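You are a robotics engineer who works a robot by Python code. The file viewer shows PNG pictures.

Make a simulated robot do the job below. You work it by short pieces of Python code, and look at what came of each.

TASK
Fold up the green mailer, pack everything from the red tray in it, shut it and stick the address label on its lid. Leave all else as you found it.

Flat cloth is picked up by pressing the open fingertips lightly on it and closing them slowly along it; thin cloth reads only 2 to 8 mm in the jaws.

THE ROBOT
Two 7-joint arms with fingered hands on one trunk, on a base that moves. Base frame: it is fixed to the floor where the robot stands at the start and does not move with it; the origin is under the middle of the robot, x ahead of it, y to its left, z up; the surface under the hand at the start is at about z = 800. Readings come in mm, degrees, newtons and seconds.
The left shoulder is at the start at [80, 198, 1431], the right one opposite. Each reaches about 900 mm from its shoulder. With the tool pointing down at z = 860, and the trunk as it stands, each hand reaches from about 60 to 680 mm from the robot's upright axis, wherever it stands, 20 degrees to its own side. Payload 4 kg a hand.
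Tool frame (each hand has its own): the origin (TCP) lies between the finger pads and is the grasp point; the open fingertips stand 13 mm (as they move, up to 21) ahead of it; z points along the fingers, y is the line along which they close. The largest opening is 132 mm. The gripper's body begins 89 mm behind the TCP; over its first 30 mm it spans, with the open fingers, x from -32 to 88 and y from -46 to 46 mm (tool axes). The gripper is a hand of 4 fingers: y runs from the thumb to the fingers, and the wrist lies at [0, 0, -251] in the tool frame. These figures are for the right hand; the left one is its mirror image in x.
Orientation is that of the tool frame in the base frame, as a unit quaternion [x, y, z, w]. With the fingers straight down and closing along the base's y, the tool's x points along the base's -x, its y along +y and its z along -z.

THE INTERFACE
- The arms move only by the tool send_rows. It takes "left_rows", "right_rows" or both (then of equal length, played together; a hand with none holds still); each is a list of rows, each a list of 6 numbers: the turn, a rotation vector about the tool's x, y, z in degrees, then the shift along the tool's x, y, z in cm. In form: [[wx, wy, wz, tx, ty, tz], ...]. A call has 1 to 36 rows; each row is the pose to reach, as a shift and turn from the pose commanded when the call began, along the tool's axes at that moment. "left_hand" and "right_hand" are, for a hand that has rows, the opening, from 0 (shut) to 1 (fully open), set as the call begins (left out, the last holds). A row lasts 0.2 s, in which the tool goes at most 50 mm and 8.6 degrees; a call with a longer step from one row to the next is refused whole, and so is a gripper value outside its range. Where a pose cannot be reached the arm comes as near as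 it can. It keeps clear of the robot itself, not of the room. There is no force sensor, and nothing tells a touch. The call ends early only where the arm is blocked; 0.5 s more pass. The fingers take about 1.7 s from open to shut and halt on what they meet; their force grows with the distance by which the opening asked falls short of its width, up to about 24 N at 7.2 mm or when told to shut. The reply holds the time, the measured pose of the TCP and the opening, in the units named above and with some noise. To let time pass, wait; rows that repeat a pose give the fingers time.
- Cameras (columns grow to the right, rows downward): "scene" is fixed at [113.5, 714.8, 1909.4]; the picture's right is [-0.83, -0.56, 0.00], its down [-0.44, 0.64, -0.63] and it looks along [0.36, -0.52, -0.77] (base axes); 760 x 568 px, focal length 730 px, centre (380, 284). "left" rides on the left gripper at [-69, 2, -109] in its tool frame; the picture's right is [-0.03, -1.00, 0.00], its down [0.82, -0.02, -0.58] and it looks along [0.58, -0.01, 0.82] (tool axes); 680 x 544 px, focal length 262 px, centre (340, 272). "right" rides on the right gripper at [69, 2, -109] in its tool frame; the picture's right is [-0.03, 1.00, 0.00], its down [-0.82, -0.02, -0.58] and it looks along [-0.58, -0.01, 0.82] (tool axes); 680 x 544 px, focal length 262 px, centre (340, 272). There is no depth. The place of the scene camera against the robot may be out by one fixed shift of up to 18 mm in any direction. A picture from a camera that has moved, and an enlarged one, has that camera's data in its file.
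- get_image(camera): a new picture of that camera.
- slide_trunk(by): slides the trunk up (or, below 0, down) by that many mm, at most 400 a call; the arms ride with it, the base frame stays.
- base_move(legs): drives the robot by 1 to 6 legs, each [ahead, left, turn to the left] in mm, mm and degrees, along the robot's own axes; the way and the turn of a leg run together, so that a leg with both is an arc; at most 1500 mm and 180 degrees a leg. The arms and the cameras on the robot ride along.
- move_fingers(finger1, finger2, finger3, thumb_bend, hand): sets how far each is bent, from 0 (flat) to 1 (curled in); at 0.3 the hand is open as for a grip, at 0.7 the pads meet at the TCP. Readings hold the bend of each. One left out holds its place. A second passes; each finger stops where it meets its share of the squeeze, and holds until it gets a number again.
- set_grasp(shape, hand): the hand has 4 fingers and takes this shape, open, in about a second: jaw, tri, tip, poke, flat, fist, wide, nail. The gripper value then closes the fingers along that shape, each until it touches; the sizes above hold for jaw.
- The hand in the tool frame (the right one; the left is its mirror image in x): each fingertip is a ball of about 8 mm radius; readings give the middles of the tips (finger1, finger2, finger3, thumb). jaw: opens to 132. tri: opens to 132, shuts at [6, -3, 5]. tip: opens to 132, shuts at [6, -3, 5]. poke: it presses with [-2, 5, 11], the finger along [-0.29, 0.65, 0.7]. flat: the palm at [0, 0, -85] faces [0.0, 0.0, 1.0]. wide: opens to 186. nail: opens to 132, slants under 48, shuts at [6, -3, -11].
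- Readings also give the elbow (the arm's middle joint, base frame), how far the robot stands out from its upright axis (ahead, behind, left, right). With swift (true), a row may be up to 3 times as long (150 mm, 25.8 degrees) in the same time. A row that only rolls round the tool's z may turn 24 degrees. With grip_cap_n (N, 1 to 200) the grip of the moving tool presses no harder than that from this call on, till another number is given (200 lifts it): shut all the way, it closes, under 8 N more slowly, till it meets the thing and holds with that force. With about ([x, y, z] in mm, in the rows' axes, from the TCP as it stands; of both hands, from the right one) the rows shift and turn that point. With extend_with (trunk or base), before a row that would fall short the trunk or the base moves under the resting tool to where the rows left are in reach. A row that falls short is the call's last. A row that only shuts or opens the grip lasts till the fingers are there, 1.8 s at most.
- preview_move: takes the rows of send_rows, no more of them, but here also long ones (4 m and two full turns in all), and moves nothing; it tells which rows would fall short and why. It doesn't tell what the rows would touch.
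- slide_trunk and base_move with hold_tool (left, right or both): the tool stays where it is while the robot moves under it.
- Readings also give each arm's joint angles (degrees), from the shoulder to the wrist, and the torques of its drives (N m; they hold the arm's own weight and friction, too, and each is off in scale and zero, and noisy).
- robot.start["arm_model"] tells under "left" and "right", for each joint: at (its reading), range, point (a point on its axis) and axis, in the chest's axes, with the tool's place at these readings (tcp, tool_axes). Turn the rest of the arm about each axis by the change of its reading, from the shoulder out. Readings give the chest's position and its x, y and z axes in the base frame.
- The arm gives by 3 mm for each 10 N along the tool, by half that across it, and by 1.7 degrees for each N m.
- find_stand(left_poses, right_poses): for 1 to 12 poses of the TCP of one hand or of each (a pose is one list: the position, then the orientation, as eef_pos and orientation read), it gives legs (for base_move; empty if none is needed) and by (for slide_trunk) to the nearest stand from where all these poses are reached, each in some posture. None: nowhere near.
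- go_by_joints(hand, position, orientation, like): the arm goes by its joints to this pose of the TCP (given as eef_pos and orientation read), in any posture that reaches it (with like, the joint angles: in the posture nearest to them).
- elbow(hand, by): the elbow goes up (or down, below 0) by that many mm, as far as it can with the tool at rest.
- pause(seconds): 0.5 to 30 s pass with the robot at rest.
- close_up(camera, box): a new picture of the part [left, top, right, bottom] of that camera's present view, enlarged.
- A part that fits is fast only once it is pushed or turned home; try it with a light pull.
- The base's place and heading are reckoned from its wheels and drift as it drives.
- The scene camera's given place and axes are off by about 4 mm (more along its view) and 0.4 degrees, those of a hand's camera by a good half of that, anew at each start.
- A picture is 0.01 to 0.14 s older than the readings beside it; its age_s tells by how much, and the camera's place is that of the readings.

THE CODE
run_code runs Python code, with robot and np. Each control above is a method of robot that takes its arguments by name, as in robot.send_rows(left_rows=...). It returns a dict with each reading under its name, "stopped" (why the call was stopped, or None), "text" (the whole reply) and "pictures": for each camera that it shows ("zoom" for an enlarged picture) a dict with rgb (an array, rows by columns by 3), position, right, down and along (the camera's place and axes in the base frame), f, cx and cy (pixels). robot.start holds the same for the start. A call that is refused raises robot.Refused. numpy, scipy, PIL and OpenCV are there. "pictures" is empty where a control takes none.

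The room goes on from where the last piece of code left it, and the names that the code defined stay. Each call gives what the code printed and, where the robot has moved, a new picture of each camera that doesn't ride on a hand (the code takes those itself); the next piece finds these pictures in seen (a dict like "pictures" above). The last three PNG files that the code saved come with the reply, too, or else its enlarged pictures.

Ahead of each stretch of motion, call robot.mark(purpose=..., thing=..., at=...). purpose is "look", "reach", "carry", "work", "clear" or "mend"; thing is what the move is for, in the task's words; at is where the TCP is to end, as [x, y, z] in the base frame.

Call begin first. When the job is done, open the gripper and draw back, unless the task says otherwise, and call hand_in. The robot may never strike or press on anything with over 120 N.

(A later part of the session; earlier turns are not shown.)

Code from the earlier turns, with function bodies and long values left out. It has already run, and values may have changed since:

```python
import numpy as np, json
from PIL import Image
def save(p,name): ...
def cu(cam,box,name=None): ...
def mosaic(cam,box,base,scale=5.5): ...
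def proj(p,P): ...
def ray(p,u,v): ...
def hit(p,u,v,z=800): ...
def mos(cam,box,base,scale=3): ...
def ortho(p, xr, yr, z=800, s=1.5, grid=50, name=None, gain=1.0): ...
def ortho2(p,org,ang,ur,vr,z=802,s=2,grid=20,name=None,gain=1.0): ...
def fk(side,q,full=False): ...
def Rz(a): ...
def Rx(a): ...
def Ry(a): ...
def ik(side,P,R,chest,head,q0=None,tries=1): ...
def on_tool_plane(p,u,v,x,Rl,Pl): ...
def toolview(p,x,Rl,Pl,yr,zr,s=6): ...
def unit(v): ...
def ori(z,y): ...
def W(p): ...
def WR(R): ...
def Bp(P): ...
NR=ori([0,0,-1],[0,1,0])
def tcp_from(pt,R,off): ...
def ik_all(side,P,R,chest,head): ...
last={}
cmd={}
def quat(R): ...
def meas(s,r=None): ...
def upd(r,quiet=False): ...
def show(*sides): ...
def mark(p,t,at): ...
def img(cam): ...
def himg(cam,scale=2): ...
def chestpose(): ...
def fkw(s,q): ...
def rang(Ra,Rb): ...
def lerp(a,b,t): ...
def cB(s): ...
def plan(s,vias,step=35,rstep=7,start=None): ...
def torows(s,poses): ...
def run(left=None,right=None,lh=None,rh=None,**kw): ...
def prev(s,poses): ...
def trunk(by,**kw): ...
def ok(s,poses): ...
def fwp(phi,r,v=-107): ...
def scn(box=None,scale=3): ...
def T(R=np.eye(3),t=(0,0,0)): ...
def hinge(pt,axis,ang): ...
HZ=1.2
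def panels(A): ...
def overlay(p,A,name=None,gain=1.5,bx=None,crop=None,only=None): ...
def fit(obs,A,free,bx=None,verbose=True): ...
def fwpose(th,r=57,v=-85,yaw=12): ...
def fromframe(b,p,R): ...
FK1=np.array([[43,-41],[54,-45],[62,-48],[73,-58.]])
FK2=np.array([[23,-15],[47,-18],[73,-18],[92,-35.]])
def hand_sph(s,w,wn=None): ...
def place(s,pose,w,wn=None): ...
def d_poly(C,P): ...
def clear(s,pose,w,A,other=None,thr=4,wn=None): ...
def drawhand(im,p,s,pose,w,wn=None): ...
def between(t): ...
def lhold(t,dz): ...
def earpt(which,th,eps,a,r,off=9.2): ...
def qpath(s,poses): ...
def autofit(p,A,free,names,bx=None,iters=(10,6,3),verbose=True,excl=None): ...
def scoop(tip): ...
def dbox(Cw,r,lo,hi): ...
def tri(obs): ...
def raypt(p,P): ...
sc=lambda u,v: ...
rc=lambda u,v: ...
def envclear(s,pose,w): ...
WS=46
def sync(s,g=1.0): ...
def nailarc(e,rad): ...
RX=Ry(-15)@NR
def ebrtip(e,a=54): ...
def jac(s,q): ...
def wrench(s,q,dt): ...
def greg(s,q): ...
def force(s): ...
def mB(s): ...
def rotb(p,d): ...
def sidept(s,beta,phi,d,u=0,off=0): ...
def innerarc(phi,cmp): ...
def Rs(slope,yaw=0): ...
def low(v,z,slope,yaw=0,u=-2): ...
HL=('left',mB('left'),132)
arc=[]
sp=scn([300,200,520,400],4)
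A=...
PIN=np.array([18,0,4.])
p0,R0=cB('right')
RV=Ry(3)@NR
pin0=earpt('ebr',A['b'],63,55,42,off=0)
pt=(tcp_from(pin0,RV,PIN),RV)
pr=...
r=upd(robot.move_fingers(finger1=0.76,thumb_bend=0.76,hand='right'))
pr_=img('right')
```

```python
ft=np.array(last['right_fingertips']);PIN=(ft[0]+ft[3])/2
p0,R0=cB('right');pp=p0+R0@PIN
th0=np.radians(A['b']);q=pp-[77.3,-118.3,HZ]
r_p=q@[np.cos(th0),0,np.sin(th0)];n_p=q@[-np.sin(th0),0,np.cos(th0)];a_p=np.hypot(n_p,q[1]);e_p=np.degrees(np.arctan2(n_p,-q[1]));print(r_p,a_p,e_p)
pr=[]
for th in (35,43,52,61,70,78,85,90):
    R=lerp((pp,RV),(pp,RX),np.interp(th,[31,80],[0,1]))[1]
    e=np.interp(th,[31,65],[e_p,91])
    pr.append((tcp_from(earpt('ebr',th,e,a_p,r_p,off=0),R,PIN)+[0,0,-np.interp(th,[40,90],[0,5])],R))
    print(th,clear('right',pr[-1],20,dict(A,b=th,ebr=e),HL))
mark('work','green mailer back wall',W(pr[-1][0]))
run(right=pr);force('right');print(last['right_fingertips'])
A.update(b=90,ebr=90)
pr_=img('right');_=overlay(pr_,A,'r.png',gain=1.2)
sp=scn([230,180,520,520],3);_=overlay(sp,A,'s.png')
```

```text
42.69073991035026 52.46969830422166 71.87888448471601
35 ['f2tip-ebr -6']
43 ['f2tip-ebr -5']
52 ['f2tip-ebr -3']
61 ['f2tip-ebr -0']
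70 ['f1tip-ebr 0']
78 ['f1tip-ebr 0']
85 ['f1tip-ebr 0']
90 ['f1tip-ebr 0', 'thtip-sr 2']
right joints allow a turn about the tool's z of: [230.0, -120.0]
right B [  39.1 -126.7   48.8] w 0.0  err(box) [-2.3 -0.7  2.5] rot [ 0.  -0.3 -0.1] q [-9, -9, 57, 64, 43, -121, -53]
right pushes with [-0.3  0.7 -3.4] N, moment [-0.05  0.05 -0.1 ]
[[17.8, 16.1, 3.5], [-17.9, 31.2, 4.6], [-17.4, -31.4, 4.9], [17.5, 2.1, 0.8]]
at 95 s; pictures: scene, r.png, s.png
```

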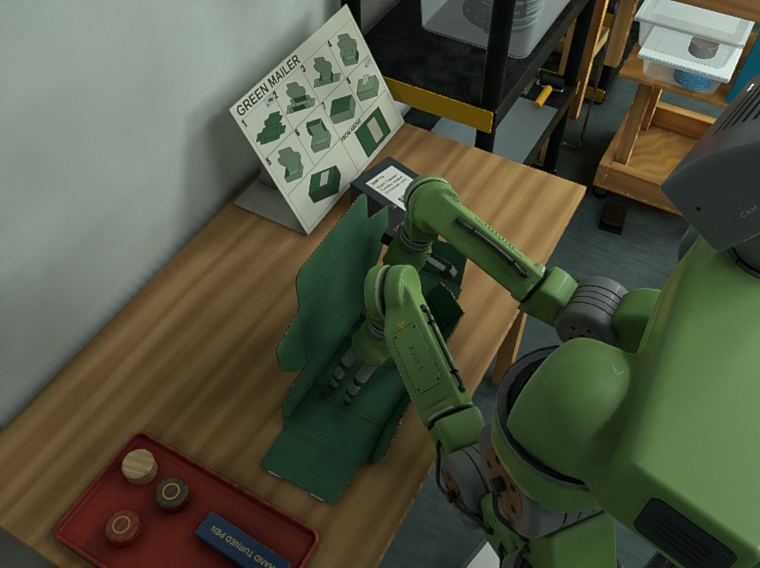

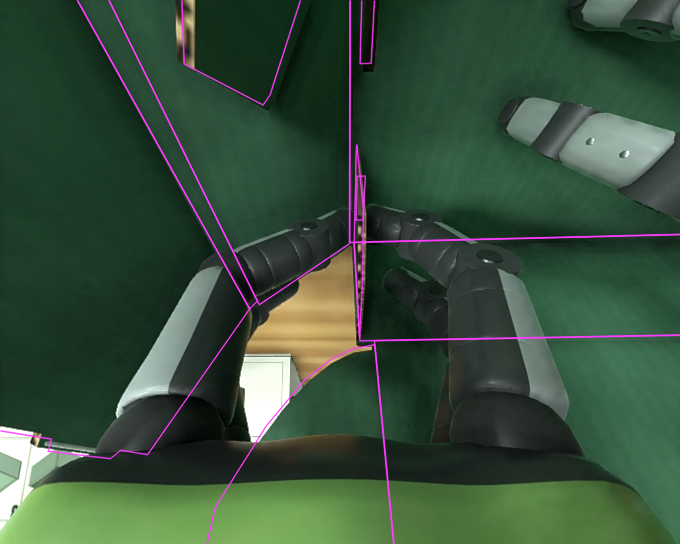

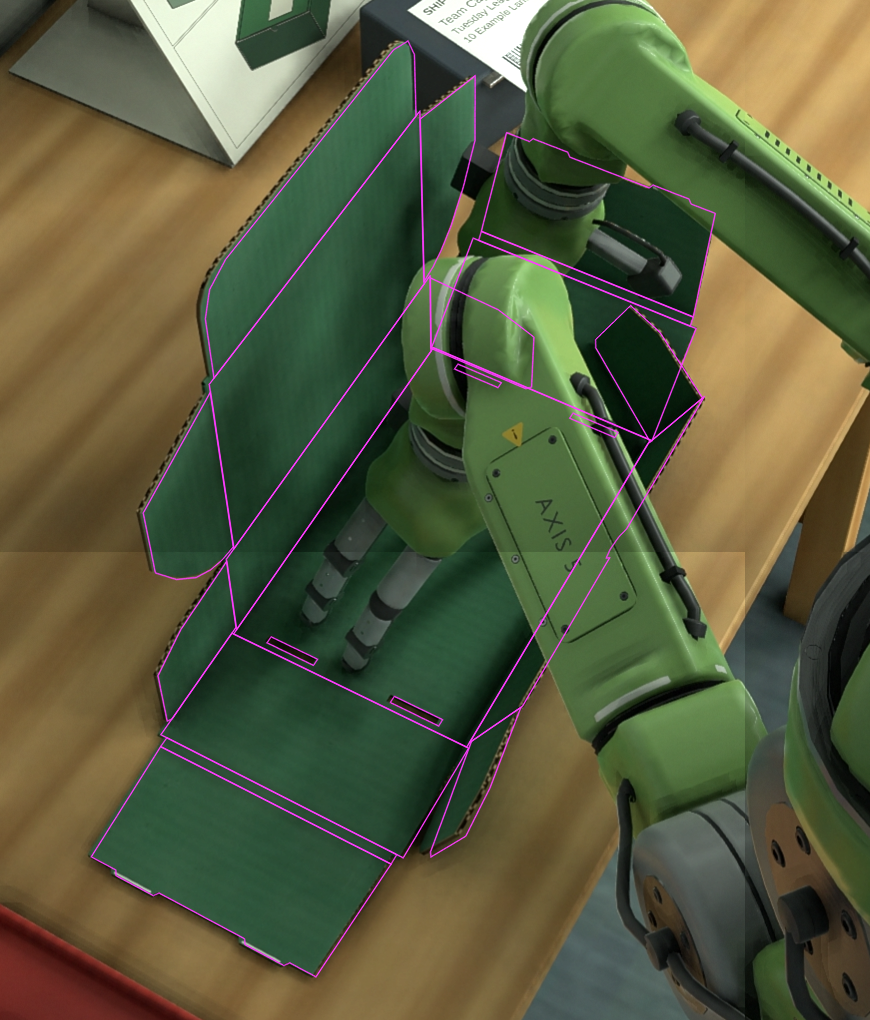

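```python
mark('work','green mailer back right ear',cmd['right'][0])
r=upd(robot.move_fingers(finger2=0.76,finger3=0.76,hand='right'));print(r['right_fingertips'])
SG=20
RC=ori([0,-np.cos(np.radians(SG)),-np.sin(np.radians(SG))],[1,0,0])
print(RC.round(2))
UPT=np.array([-18,0,-13.])   # midpoint of the upper finger tips when wide
def cup(u,v,z,R=None):
    R=RC if R is None else R;return (tcp_from([u,v,z],R,UPT),R)
pL,RL=cB('left');pm,Rm=mB('left')
v1=(pm+[0,6,30],RL);v2=(np.array([-8,70,108.]),lerp((pL,RL),(pL,RC),0.22)[1])
pl=plan('left',[v1,v2,(np.array([-14,165,112.]),lerp((pL,RL),(pL,RC),0.65)[1]),cup(-14,215,85)],step=32,rstep=8)
HR=('right',mB('right'),20)
for p,q in zip(pl,qpath('left',pl)): print(p[0].round(),clear('left',p,132,A,HR),q)
print(ok('left',pl+[cup(-14,210,45),cup(-14,108,45)]),qpath('left',pl+[cup(-14,210,45),cup(-14,108,45)])[-2:])
```

```text
[[17.8, 16.1, 3.5], [-18.1, 14.8, 2.5], [-17.6, -0.8, -1.2], [17.5, 2.1, 0.8]]
[[ 0.    1.    0.  ]
 [ 0.34  0.   -0.94]
 [-0.94  0.   -0.34]]
[-3. 33. 38.] [] (0, [-25, -27, 85, 46, 35, -116, -32])
[-4. 41. 59.] [] (0, [-22, -28, 89, 44, 41, -120, -28])
[-5. 50. 75.] [] (0, [-18, -28, 93, 42, 49, -125, -22])
[-7. 60. 92.] [] (0, [-14, -28, 93, 44, 59, -132, -14])
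[ -8.  70. 108.] [] (0, [-10, -27, 93, 45, 69, -139, -5])
[ -9.  83. 109.] [] (0, [-6, -27, 93, 44, 76, -142, 0])
[-10.  97. 109.] [] (0, [-1, -27, 93, 44, 82, -144, 5])
[-11. 110. 110.] [] (0, [3, -28, 93, 43, 89, -146, 9])
[-11. 123. 110.] [] (0, [8, -28, 93, 41, 95, -148, 14])
[-12. 136. 111.] [] (0, [12, -29, 93, 40, 100, -149, 18])
[-13. 150. 111.] [] (0, [17, -29, 93, 38, 105, -151, 22])
[-14. 163. 112.] [] (0, [21, -29, 93, 36, 110, -152, 26])
[-14. 171. 105.] [] (0, [24, -29, 92, 34, 112, -150, 28])
[-14. 179.  97.] [] (0, [27, -30, 90, 32, 114, -148, 29])
[-14. 186.  88.] [] (0, [30, -30, 89, 30, 115, -146, 30])
[-14. 194.  80.] [] (0, [33, -30, 87, 29, 116, -144, 31])
[-14. 201.  72.] [] (0, [36, -30, 86, 27, 117, -142, 33])
[-14. 209.  64.] [] (0, [39, -31, 84, 26, 118, -139, 34])
every row is in reach [(0, [38, -26, 75, 26, 114, -135, 27]), (0, [22, -34, 75, 34, 106, -113, 22])]
at 96 s; pictures: scene
```

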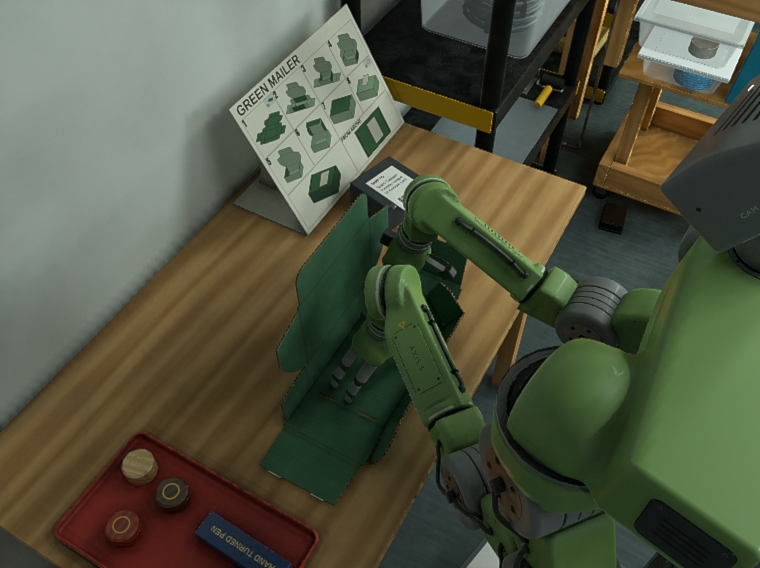

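```python
p0,R0=cB('right')
mark('reach','green mailer front and back walls',W(cup(-14,108,45)[0]))
run(left=[cB('left'),cB('left')]+pl[:5],right=[(p0+[0,0,-3],R0),(p0+[0,0,-7],R0)]);force('right')
r=upd(robot.elbow(hand='left',by=-55));show('left','right');print(r['left_elbow'])
pl2=pl[5:]
print(ok('left',pl2),qpath('left',pl2)[-1])
sp=scn([230,180,520,520],3);_=overlay(sp,A,'s.png')
```

```text
left joints allow a turn about the tool's z of: [190.0, -180.0]
right joints allow a turn about the tool's z of: [230.0, -120.0]
left B [ -7.1  71.2 106.7] w 130.5  err(box) [ 0.9  1.  -1.3] rot [ 0.1 -0.5  0.1] q [-10, -28, 93, 47, 68, -139, -5]
right B [  42.1 -126.1   45.4] w 0.0  err(box) [ 0.7 -0.1  6.1] rot [ 0.  -0.3 -0.2] q [-9, -10, 60, 62, 42, -118, -55]
right pushes with [  2.    0.6 -10.2] N, moment [-0.19  0.69 -0.05]
left B [ -7.1  71.2 106.8] w 130.5  err(box) [ 0.9  1.  -1.2] rot [ 0.1 -0.5  0.1] q [-10, -28, 93, 47, 68, -139, -5]
right B [  42.1 -126.1   45.4] w 0.0  err(box) [ 0.7 -0.1  6.1] rot [ 0.  -0.3 -0.2] q [-9, -10, 60, 62, 42, -118, -55]
[235.3, 320.2, 1070.3]
every row is in reach (0, [39, -31, 84, 27, 118, -140, 35])
at 100 s; pictures: scene, s.png
```

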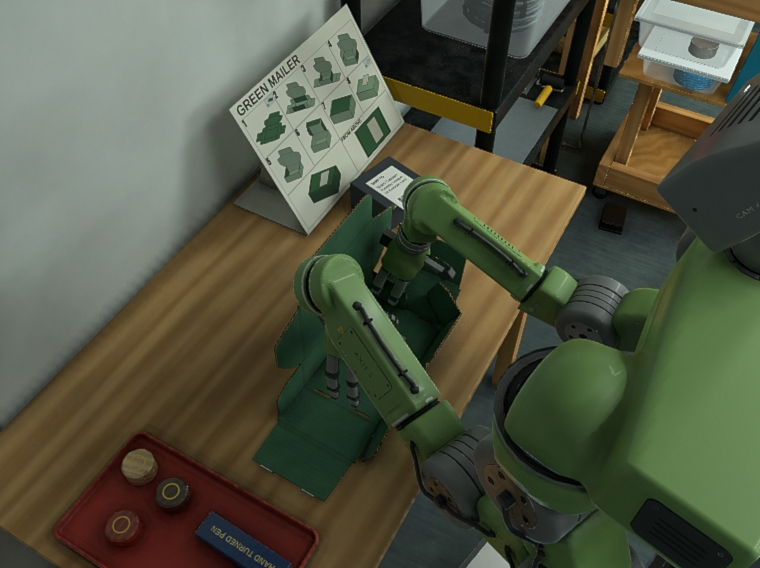

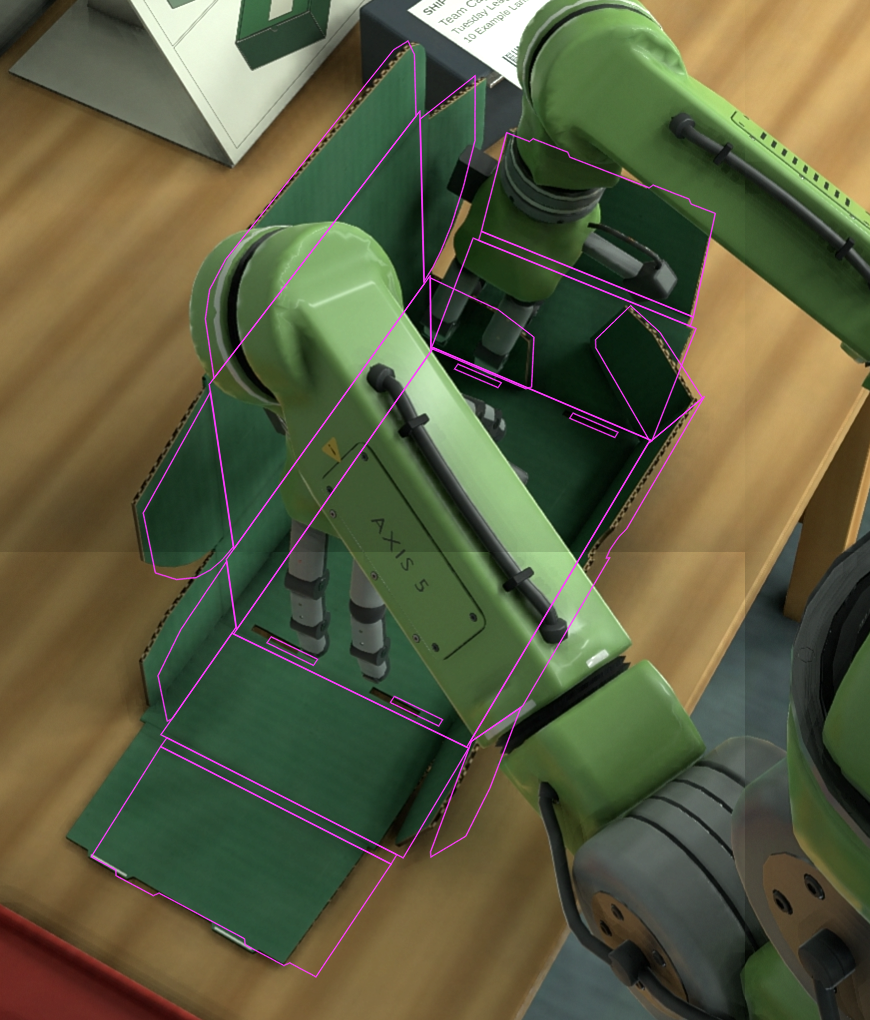

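```python
print(r['text'][-200:])
A,BX=fit([(sp,'il',2,(66,838)),(sp,'il',11,(285,963)),(sp,'slotl1',1,(254,626)),(sp,'slotl-1',0,(372,688)),(sp,'wr',6,(486,77)),(sp,'wl',6,(134,502)),(sp,'f',8,(696,399)),(sp,'ebl',3,(142,663))],A,['x','y','a','b','f'])
pL,RL=cB('left')
pl=plan('left',[(np.array([-14,155,108.]),lerp((pL,RL),(pL,RC),0.55)[1]),cup(-14,208,80)],step=32,rstep=7)
HR=('right',mB('right'),20)
print([clear('left',p,132,A,HR) for p in pl],ok('left',pl))
run(left=pl)
```

```text
y, heading: [42.7, 169.7, -8.5]
stands out: [590.0, 275.0, 277.0, 275.0]
chest position: [48.5, 166.5, 1255.8]
chest axes: [[0.9888, -0.149, -0.0007], [0.149, 0.9888, -0.0002], [0.0008, 0.0001, 1.0]]
{'x': 536.6, 'y': 93.1, 'a': 3.9, 'b': 92.4, 'f': 64.3} res [ 0.  -0.1 -0.8  0.6  0.3 -0.5  1.3 -0.  -0.4 -0.4  0.4  0.9 -0.1  0.1
 -0.6 -0.6]
[[], [], [], [], [], [], [], [], ['f21-wl 3'], [], [], [], [], []] every row is in reach
left joints allow a turn about the tool's z of: [230.0, -150.0]
left B [-14.7 202.5  58.4] w 130.5  err(box) [-0.7  0.6 -0.2] rot [ 0.1 -0.1  0.2] q [37, -26, 87, 16, 115, -136, 29]
at 104 s; pictures: scene
```

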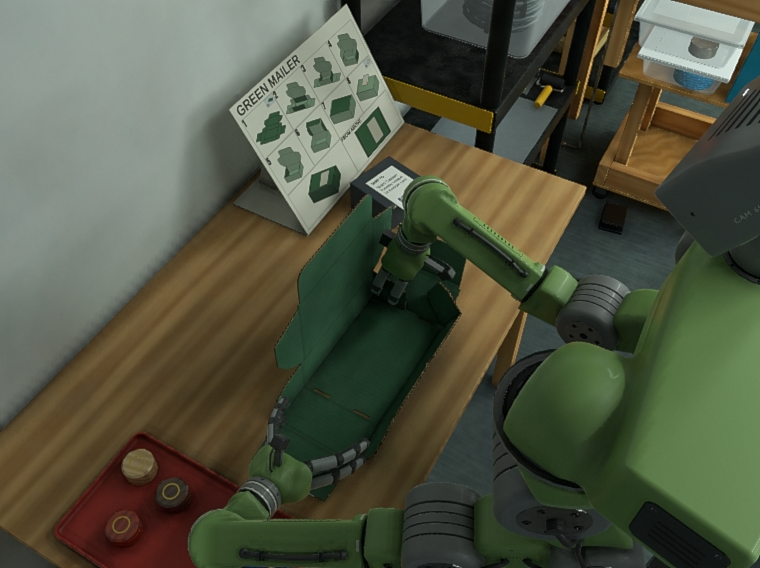

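```python
r=upd(robot.set_grasp(shape='wide',hand='left'));print(r['left_fingertips'],r['left_width'],r['left_bend'])
pl_=img('left');P,R=meas('left')
_=overlay(pl_,A,'l.png',gain=1.4)
zz=mos('left',[0,150,680,460],pl_,2)
Image.fromarray(np.clip(toolview(zz,-27,R,P,(-120,120),(-110,20),5).astype(float)*1.6,0,255).astype(np.uint8)).save('c.png')
sp=scn([160,330,420,568],4);_=overlay(sp,A,'s.png')
```

```text
[[-18.9, 101.5, -11.9], [18.2, 102.2, -12.9], [18.0, -101.8, -12.1], [-19.4, -100.7, -13.7]] 185.6 [0.03, 0.02, 0.02, 0.0]
at 105 s; pictures: scene, l.png, c.png, s.png
```

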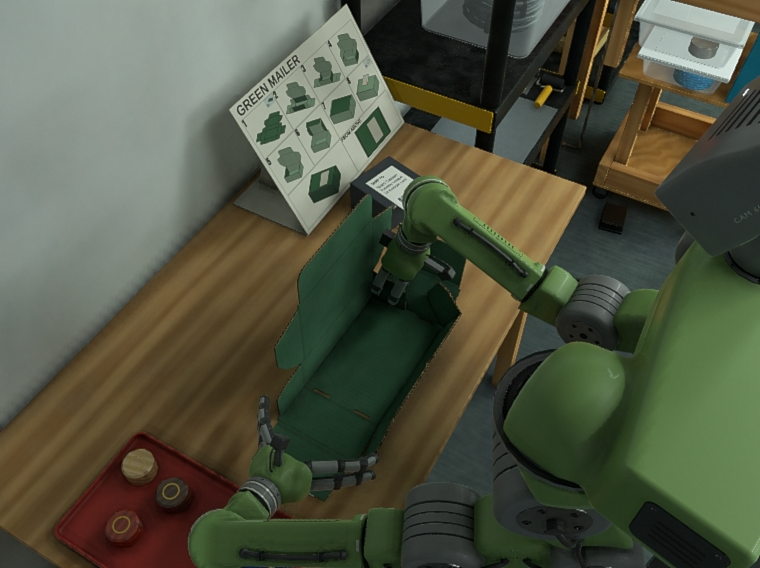

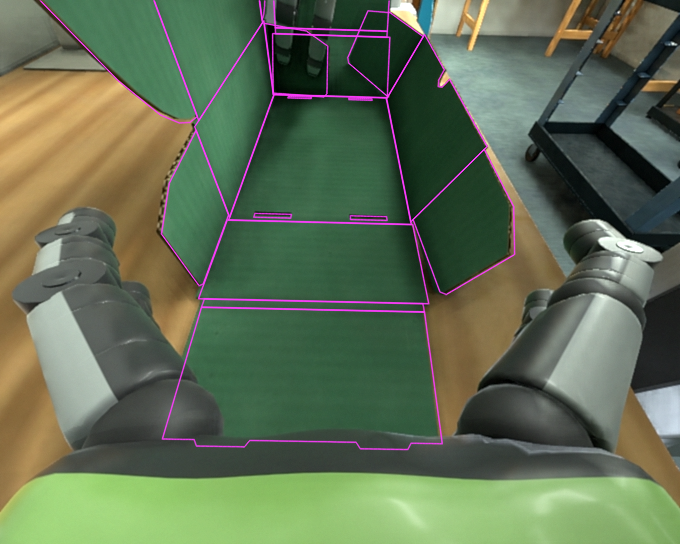

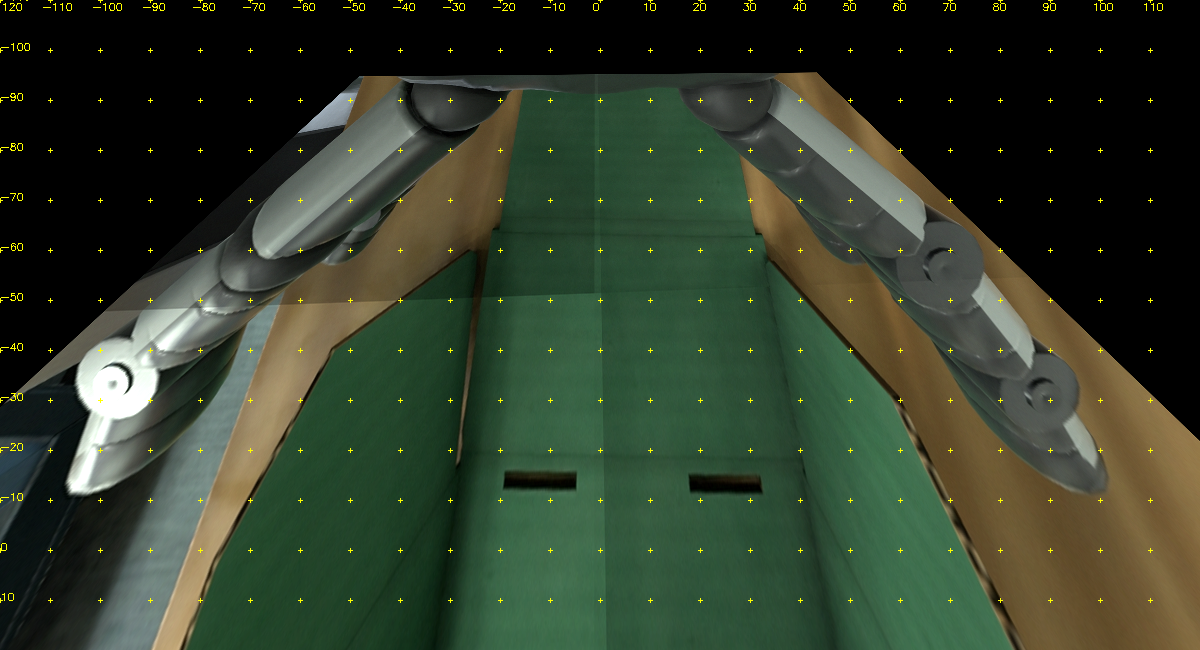

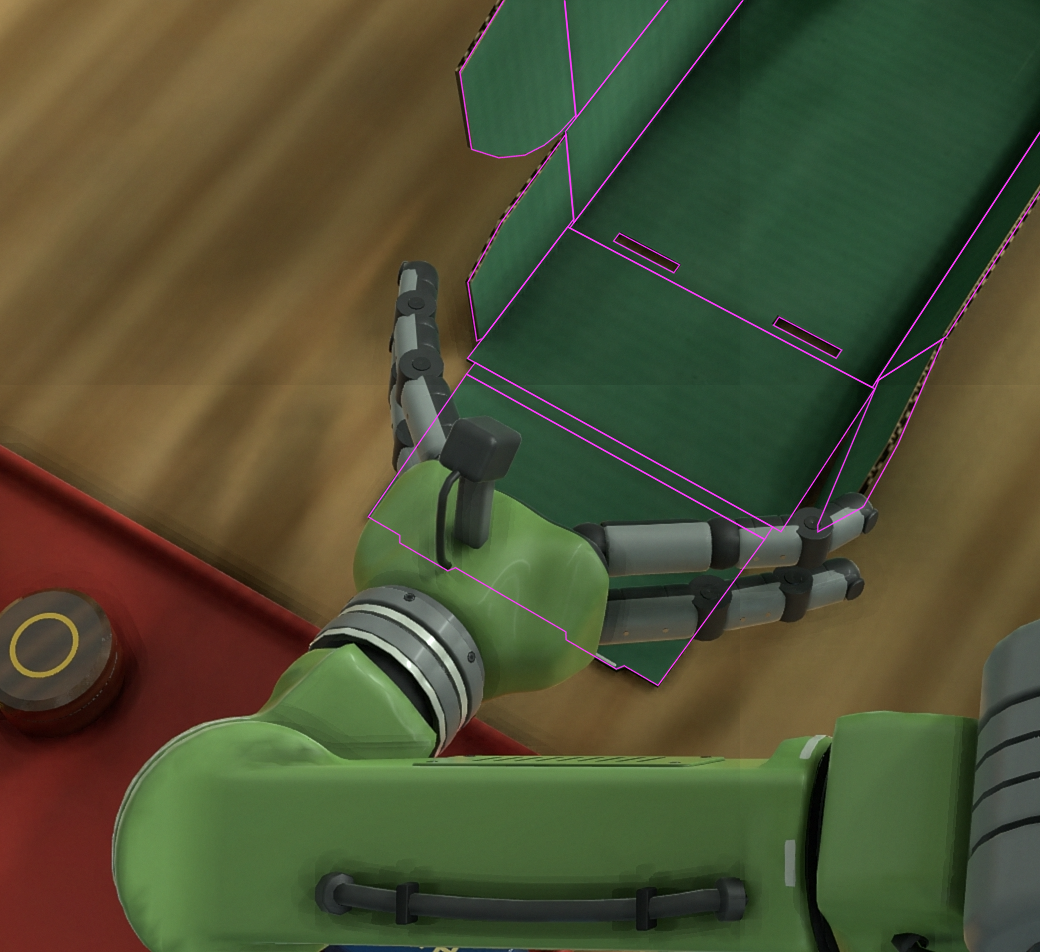

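```python
FK1[3]=[68,-58];FK2[3]=[92,-33]
pl=plan('left',[cup(-15,196,60),cup(-15,165,55),cup(-14,138,46),cup(-12,114,46)],step=14)
print([clear('left',p,186,A) for p in pl[:4]],ok('left',pl))
mark('reach','green mailer front and back walls',W(pl[-1][0]))
run(left=pl);print(last['left_fingertips']);show('right')
pl_=img('left');_=overlay(pl_,dict(A,efl=45,ebl=45),'l.png',gain=1.4)
sp=scn([200,230,500,520],3.5);_=overlay(sp,dict(A,efl=45,ebl=45),'s.png')
```

```text
[[], ['thtip-efl 2', 'f12-ebl 1'], ['thtip-efl -5', 'f12-ebl -4'], ['th2-efl -9', 'f11-ebl -8']] every row is in reach
left joints allow a turn about the tool's z of: [210.0, -160.0]
left B [-13.2 108.8  24.2] w 186.1  err(box) [-1.2  0.9 -0.4] rot [ 0.  -0.4  0.2] q [23, -30, 79, 27, 106, -116, 22]
[[-18.2, 103.4, -13.9], [18.4, 101.6, -13.4], [17.4, -102.1, -13.2], [-17.5, -102.1, -14.9]]
right B [  39.3 -125.4   45.7] w 0.0  err(box) [ 2.4 -0.7  6.4] rot [ 0.2 -0.2 -0.2] q [-9, -12, 65, 57, 41, -118, -55]
at 107 s; pictures: scene, l.png, s.png
```

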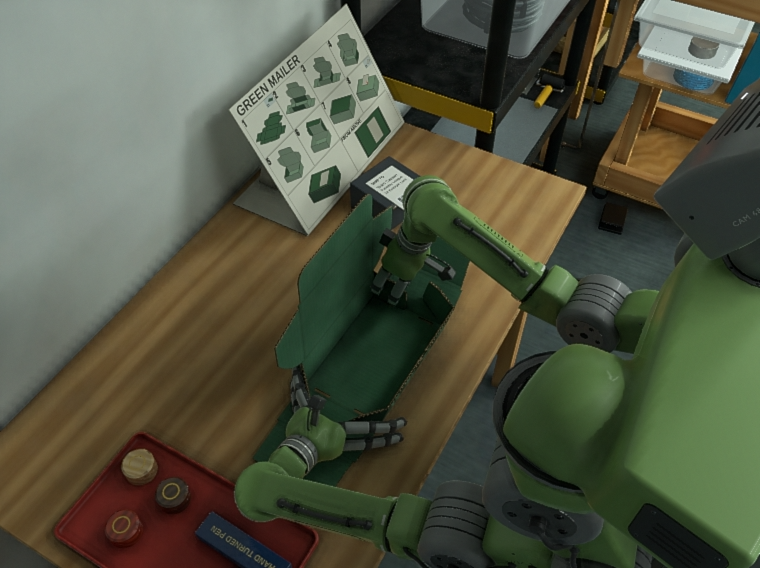

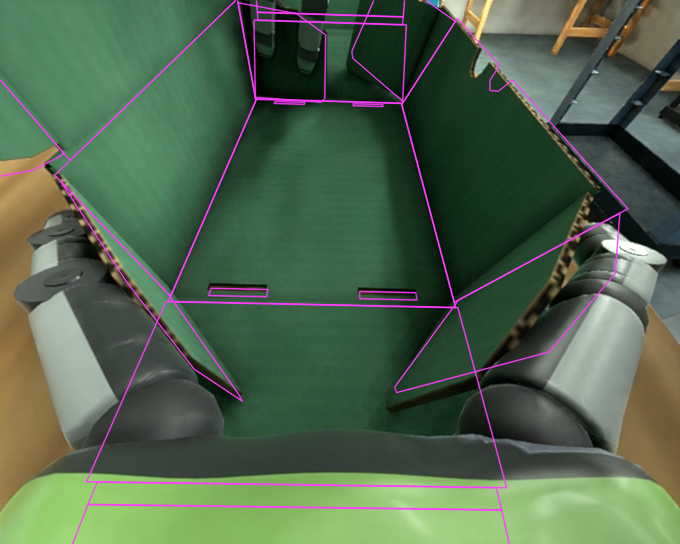

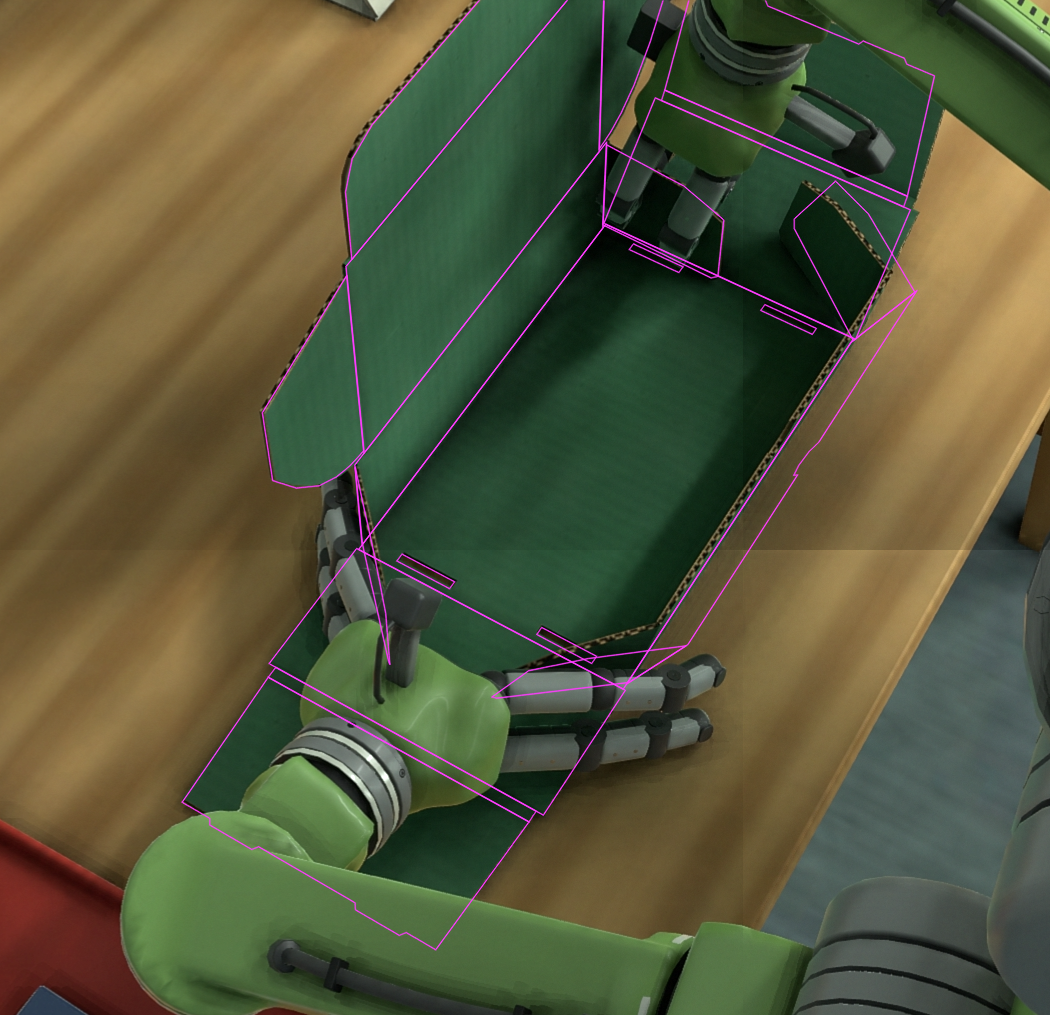

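```python
pl=plan('left',[cup(-1,113,46)],step=3.5)
mark('work','green mailer front and back walls',W(pl[-1][0]))
run(left=pl+[pl[-1]],lh=153/186);print(last['left_fingertips'],last['left_bend']);show('right')
A.update(efl=45,ebl=45,f=90,efr=80)
pl_=img('left');_=overlay(pl_,A,'l.png',gain=1.4)
pr_=img('right');_=overlay(pr_,A,'r.png',gain=1.4)
sp=scn([200,230,500,520],3.5);_=overlay(sp,A,'s.png')
```

```text
left joints allow a turn about the tool's z of: [210.0, -160.0]
left B [ -1.5 109.4  24.8] w 168.3  err(box) [-0.5  2.5  0.2] rot [-0.  -0.5  0.4] q [22, -27, 77, 26, 106, -115, 21]
[[-17.8, 88.9, -4.8], [18.1, 85.9, -3.6], [18.6, -83.9, -2.2], [-18.5, -91.2, -6.9]] [0.16, 0.19, 0.21, 0.0]
right B [  39.2 -125.3   45.7] w 0.0  err(box) [ 2.4 -0.6  6.4] rot [ 0.1 -0.2 -0.2] q [-9, -12, 65, 57, 41, -118, -55]
at 110 s; pictures: scene, l.png, r.png, s.png
```

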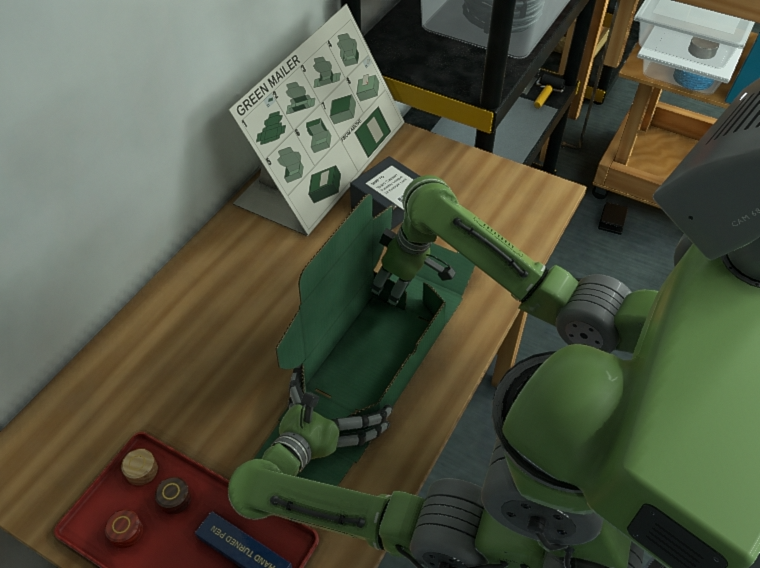

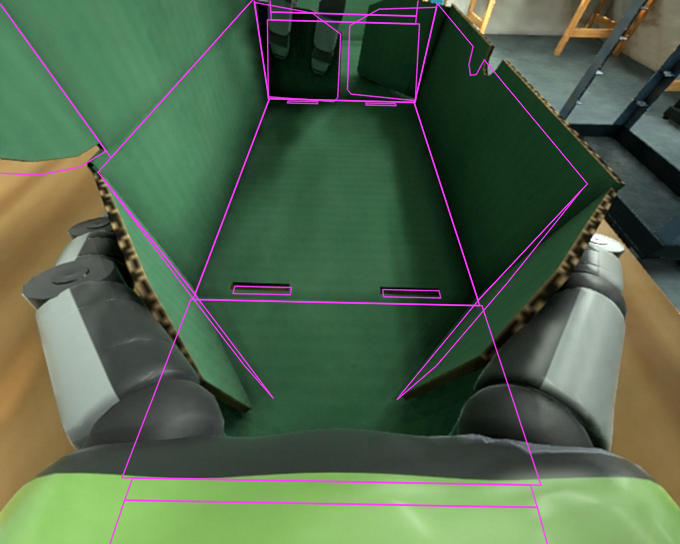

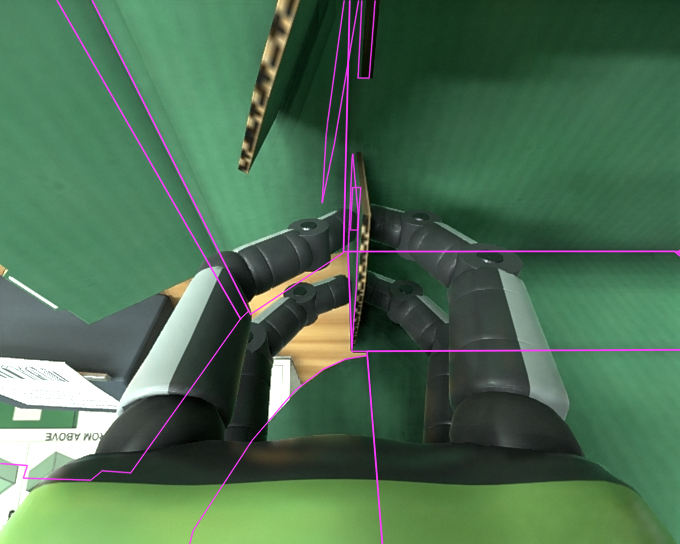

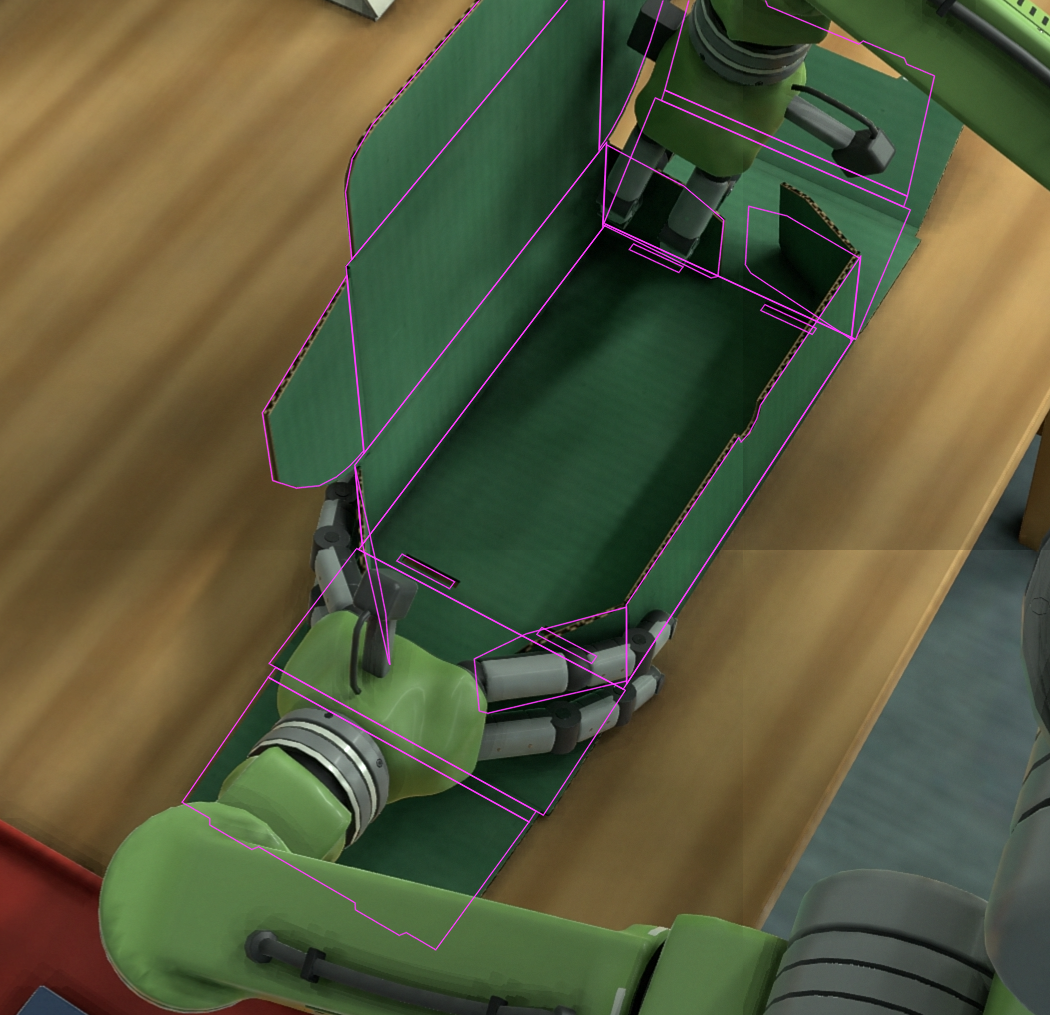

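```python
A.update(sr=7,efr=60)
pm,Rm=mB('right');p0,R0=cB('right')
RP=Ry(-8)@NR
tgt=(np.array([0,-123,46.]),RP)
pr=[(pm+[0,0,-1],R0),(pm+[0,0,0],R0),(pm+[-1,0,1],R0),(pm+[-3,0,1],R0)]
pr+=plan('right',[tgt],step=12,start=pr[-1])
print([clear('right',p,80,dict(A,ebr=85)) for p in pr[2:]])
mark('mend','green mailer right ears',W(tgt[0]))
run(left=[cB('left')],right=pr,lh=142/186,rh=80/132);print(last['left_fingertips'],last['right_width'])
pl_=img('left');_=overlay(pl_,A,'l.png',gain=1.4)
pr_=img('right');_=overlay(pr_,A,'r.png',gain=1.4)
```

```text
[[], [], [], [], [], []]
left joints allow a turn about the tool's z of: [210.0, -160.0]
right joints allow a turn about the tool's z of: [220.0, -140.0]
left B [ -1.2 107.4  25.2] w 163.0  err(box) [-0.2  0.4  0.6] rot [ 0.2 -0.3  0.6] q [22, -28, 78, 26, 106, -114, 22]
right B [  -0.4 -125.3   45.9] w 82.1  err(box) [-0.4 -2.3 -0.1] rot [ 0.1 -0.   0.1] q [-10, -16, 72, 55, 46, -128, -47]
[[-18.3, 82.2, -1.5], [17.3, 80.9, 0.0], [18.1, -83.3, -0.4], [-17.9, -82.6, -1.6]] 82.1
at 113 s; pictures: scene, l.png, r.png
```

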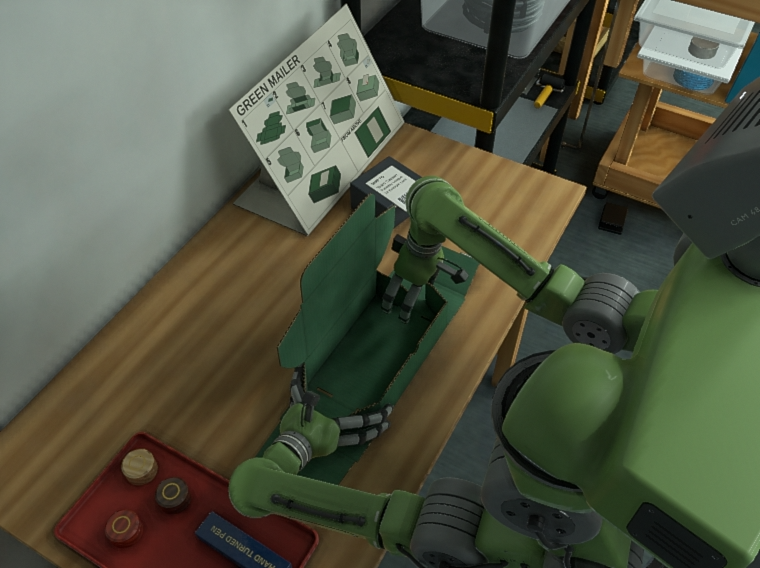

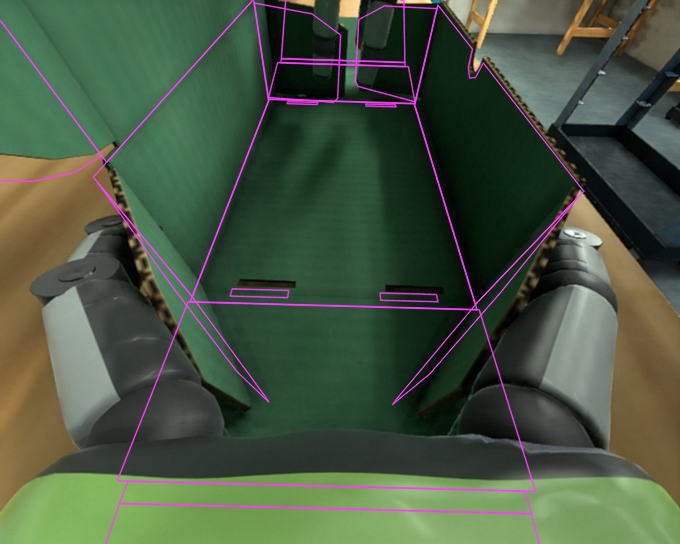

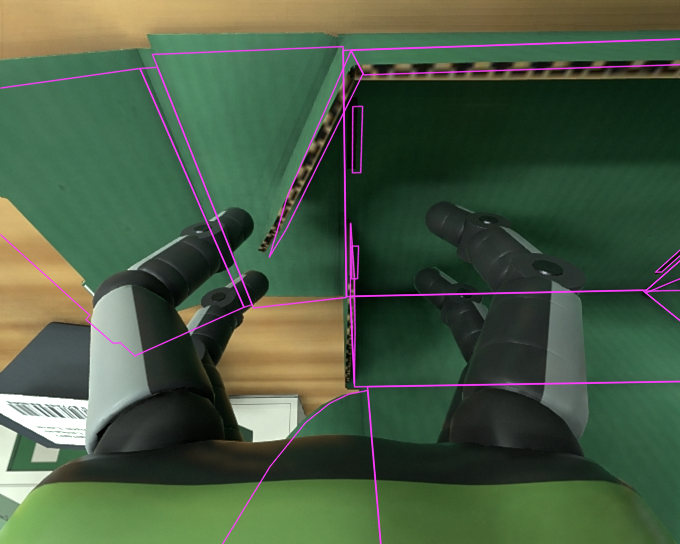

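```python
A,BX=fit([(pl_,'slotl1',1,(238,281)),(pl_,'slotl1',0,(296,282)),(pl_,'slotl-1',0,(386,285)),(pl_,'slotl-1',1,(442,287)),(pr_,'floor',0,(338,34)),(pr_,'sr',2,(250,295)),(pr_,'b',3,(349,388)),(pr_,'f',8,(357,73)),(pr_,'efr',3,(261,250)),(pr_,'sr',3,(147,35))],A,['x','y','a','f','b','efr','sr'])
tgt=(np.array([-6,-118,45.]),RP)
pr=plan('right',[(cB('right')[0]*[0,1,1]+[-6,0,0],RP),tgt],step=3)
mark('mend','green mailer right ears',W(tgt[0]))
run(right=pr+[pr[-1]]*2,rh=4/132);print(last['left_fingertips'],last['right_fingertips'])
A.update(efr=90,sr=35)
pr_=img('right');_=overlay(pr_,A,'r.png',gain=1.4)
sp=scn([200,200,520,520],3.2);_=overlay(sp,A,'s.png')
```

```text
{'x': 533.0, 'y': 89.2, 'a': 3.5, 'f': 93.2, 'b': 87.9, 'efr': 59.9, 'sr': -0.3} res [ 0.9  1.  -0.3  1.5 -0.3  1.5 -0.5  1.4 -1.3  0.4 -0.8 -0.1 -0.8 -0.
 -1.9 -0.   0.2 -0.5  0.4  0.2]
right joints allow a turn about the tool's z of: [220.0, -140.0]
right B [  -6.  -118.9   44.8] w 45.9  err(box) [-0.  -0.9 -0.2] rot [-0.  -0.  -0.2] q [-10, -19, 73, 56, 46, -128, -46]
[[-18.3, 82.2, -1.5], [17.3, 80.9, 0.0], [18.1, -83.3, -0.4], [-17.9, -82.6, -1.6]] [[17.7, 24.1, 4.7], [-18.4, 24.3, 6.6], [-17.8, -24.6, 5.0], [19.4, -39.1, 5.0]]
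at 115 s; pictures: scene, r.png, s.png
```

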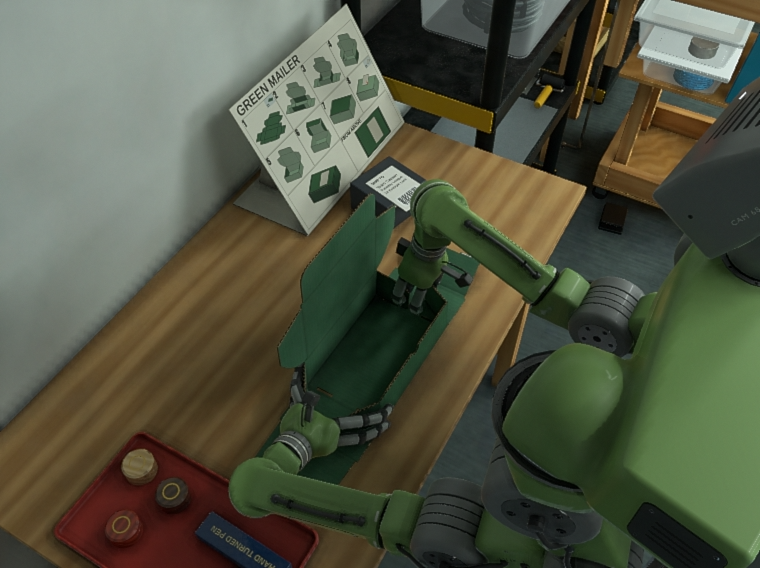

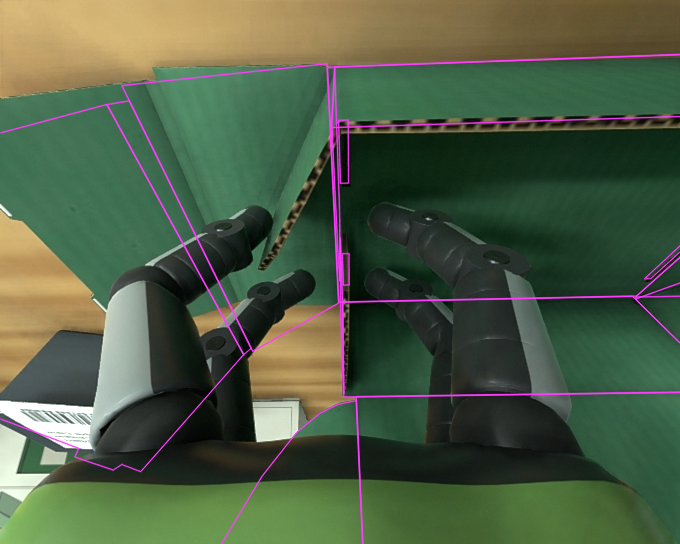

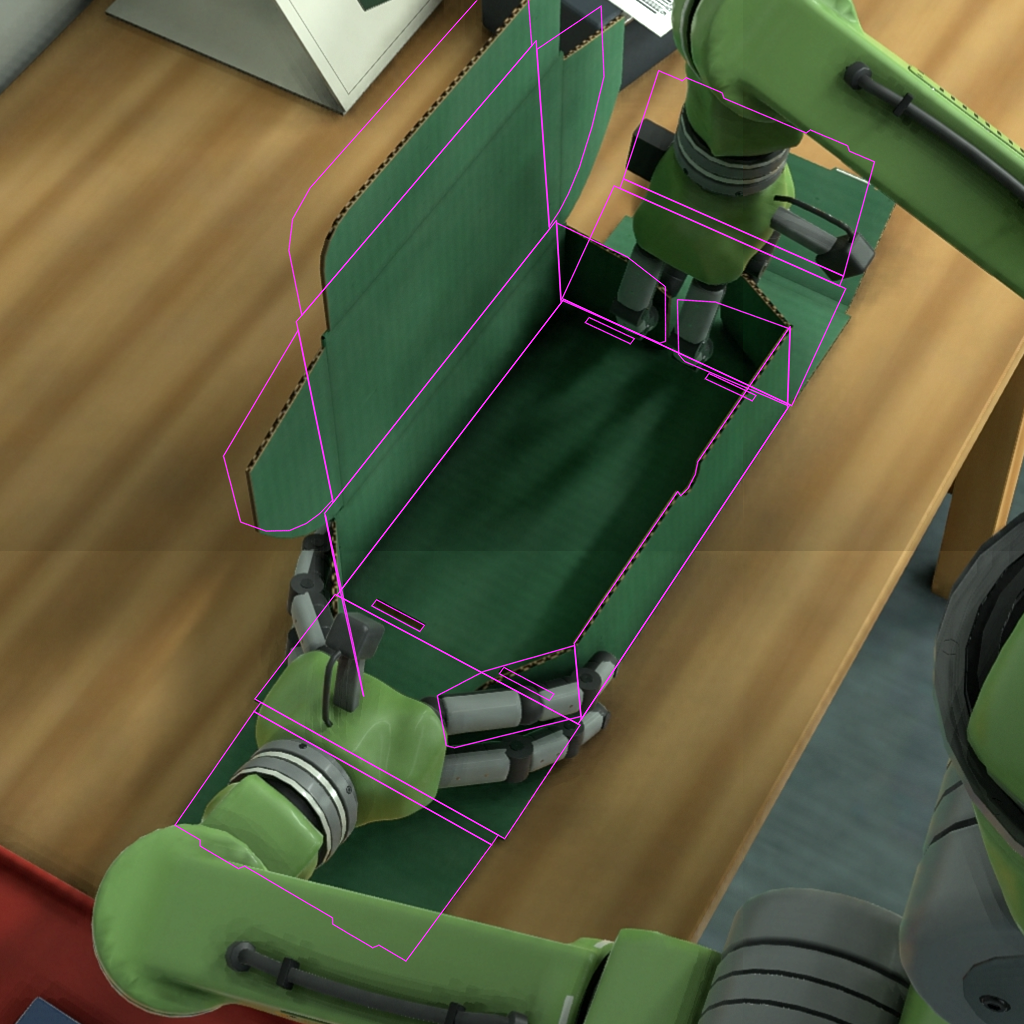

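```python
import inspect
print(BX,A)
show()
```

```text
{'c': array([533.00867343,  89.16258327, 800.        ]), 'a': np.float64(3.524601816169609)} {'f': np.float64(93.20335961051653), 'b': np.float64(87.88201195592603), 'lid': np.float64(-0.4265745845463603), 'tuck': 0, 'efr': 90, 'efl': 45, 'ebr': 90, 'ebl': 45, 'sr': 35, 'sl': 0, 'tr': 14, 'tl': 0, 'ir': 14, 'il': 0, 'wr': 0, 'wl': 0}
at 115 s; pictures: none, as the robot has not moved
```

```python
for s in ['left','right']:
    print(s, cB(s)[0] if isinstance(cB(s),tuple) else cB(s), mB(s)[0])
print(last.keys())
print(last['text'] if 'text' in last else '')
ps=img('scene'); save(ps,'s.png')
pr=img('right'); pl=img('left')
from PIL import Image
Image.fromarray(pr['rgb']).resize((1360,1088),Image.LANCZOS).save('r.png')
Image.fromarray(pl['rgb']).resize((1360,1088),Image.LANCZOS).save('l.png')
```

```text
left [  2.25509881 110.67721206  24.63927096] [  2.02668233 111.12301207  25.2       ]
right [  -6. -118.   45.] [  -6.03074019 -118.91676262   44.8       ]
dict_keys(['stopped', 'clock', 'left_eef_pos', 'left_orientation', 'left_width', 'left_shape', 'left_bend', 'left_fingertips', 'left_joint angles', 'left_joint torques', 'left_elbow', 'right_eef_pos', 'right_orientation', 'right_width', 'right_shape', 'right_bend', 'right_fingertips', 'right_joint angles', 'right_joint torques', 'right_elbow', 'trunk travel left (down, up)', 'robot x, y, heading', 'stands out', 'chest position', 'chest axes', 'stopped (right hand)', "left joints allow a turn about the tool's z of", "right joints allow a turn about the tool's z of", 'stopped in row 6 (right hand)'])
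at 115 s; pictures: s.png, r.png, l.png
```

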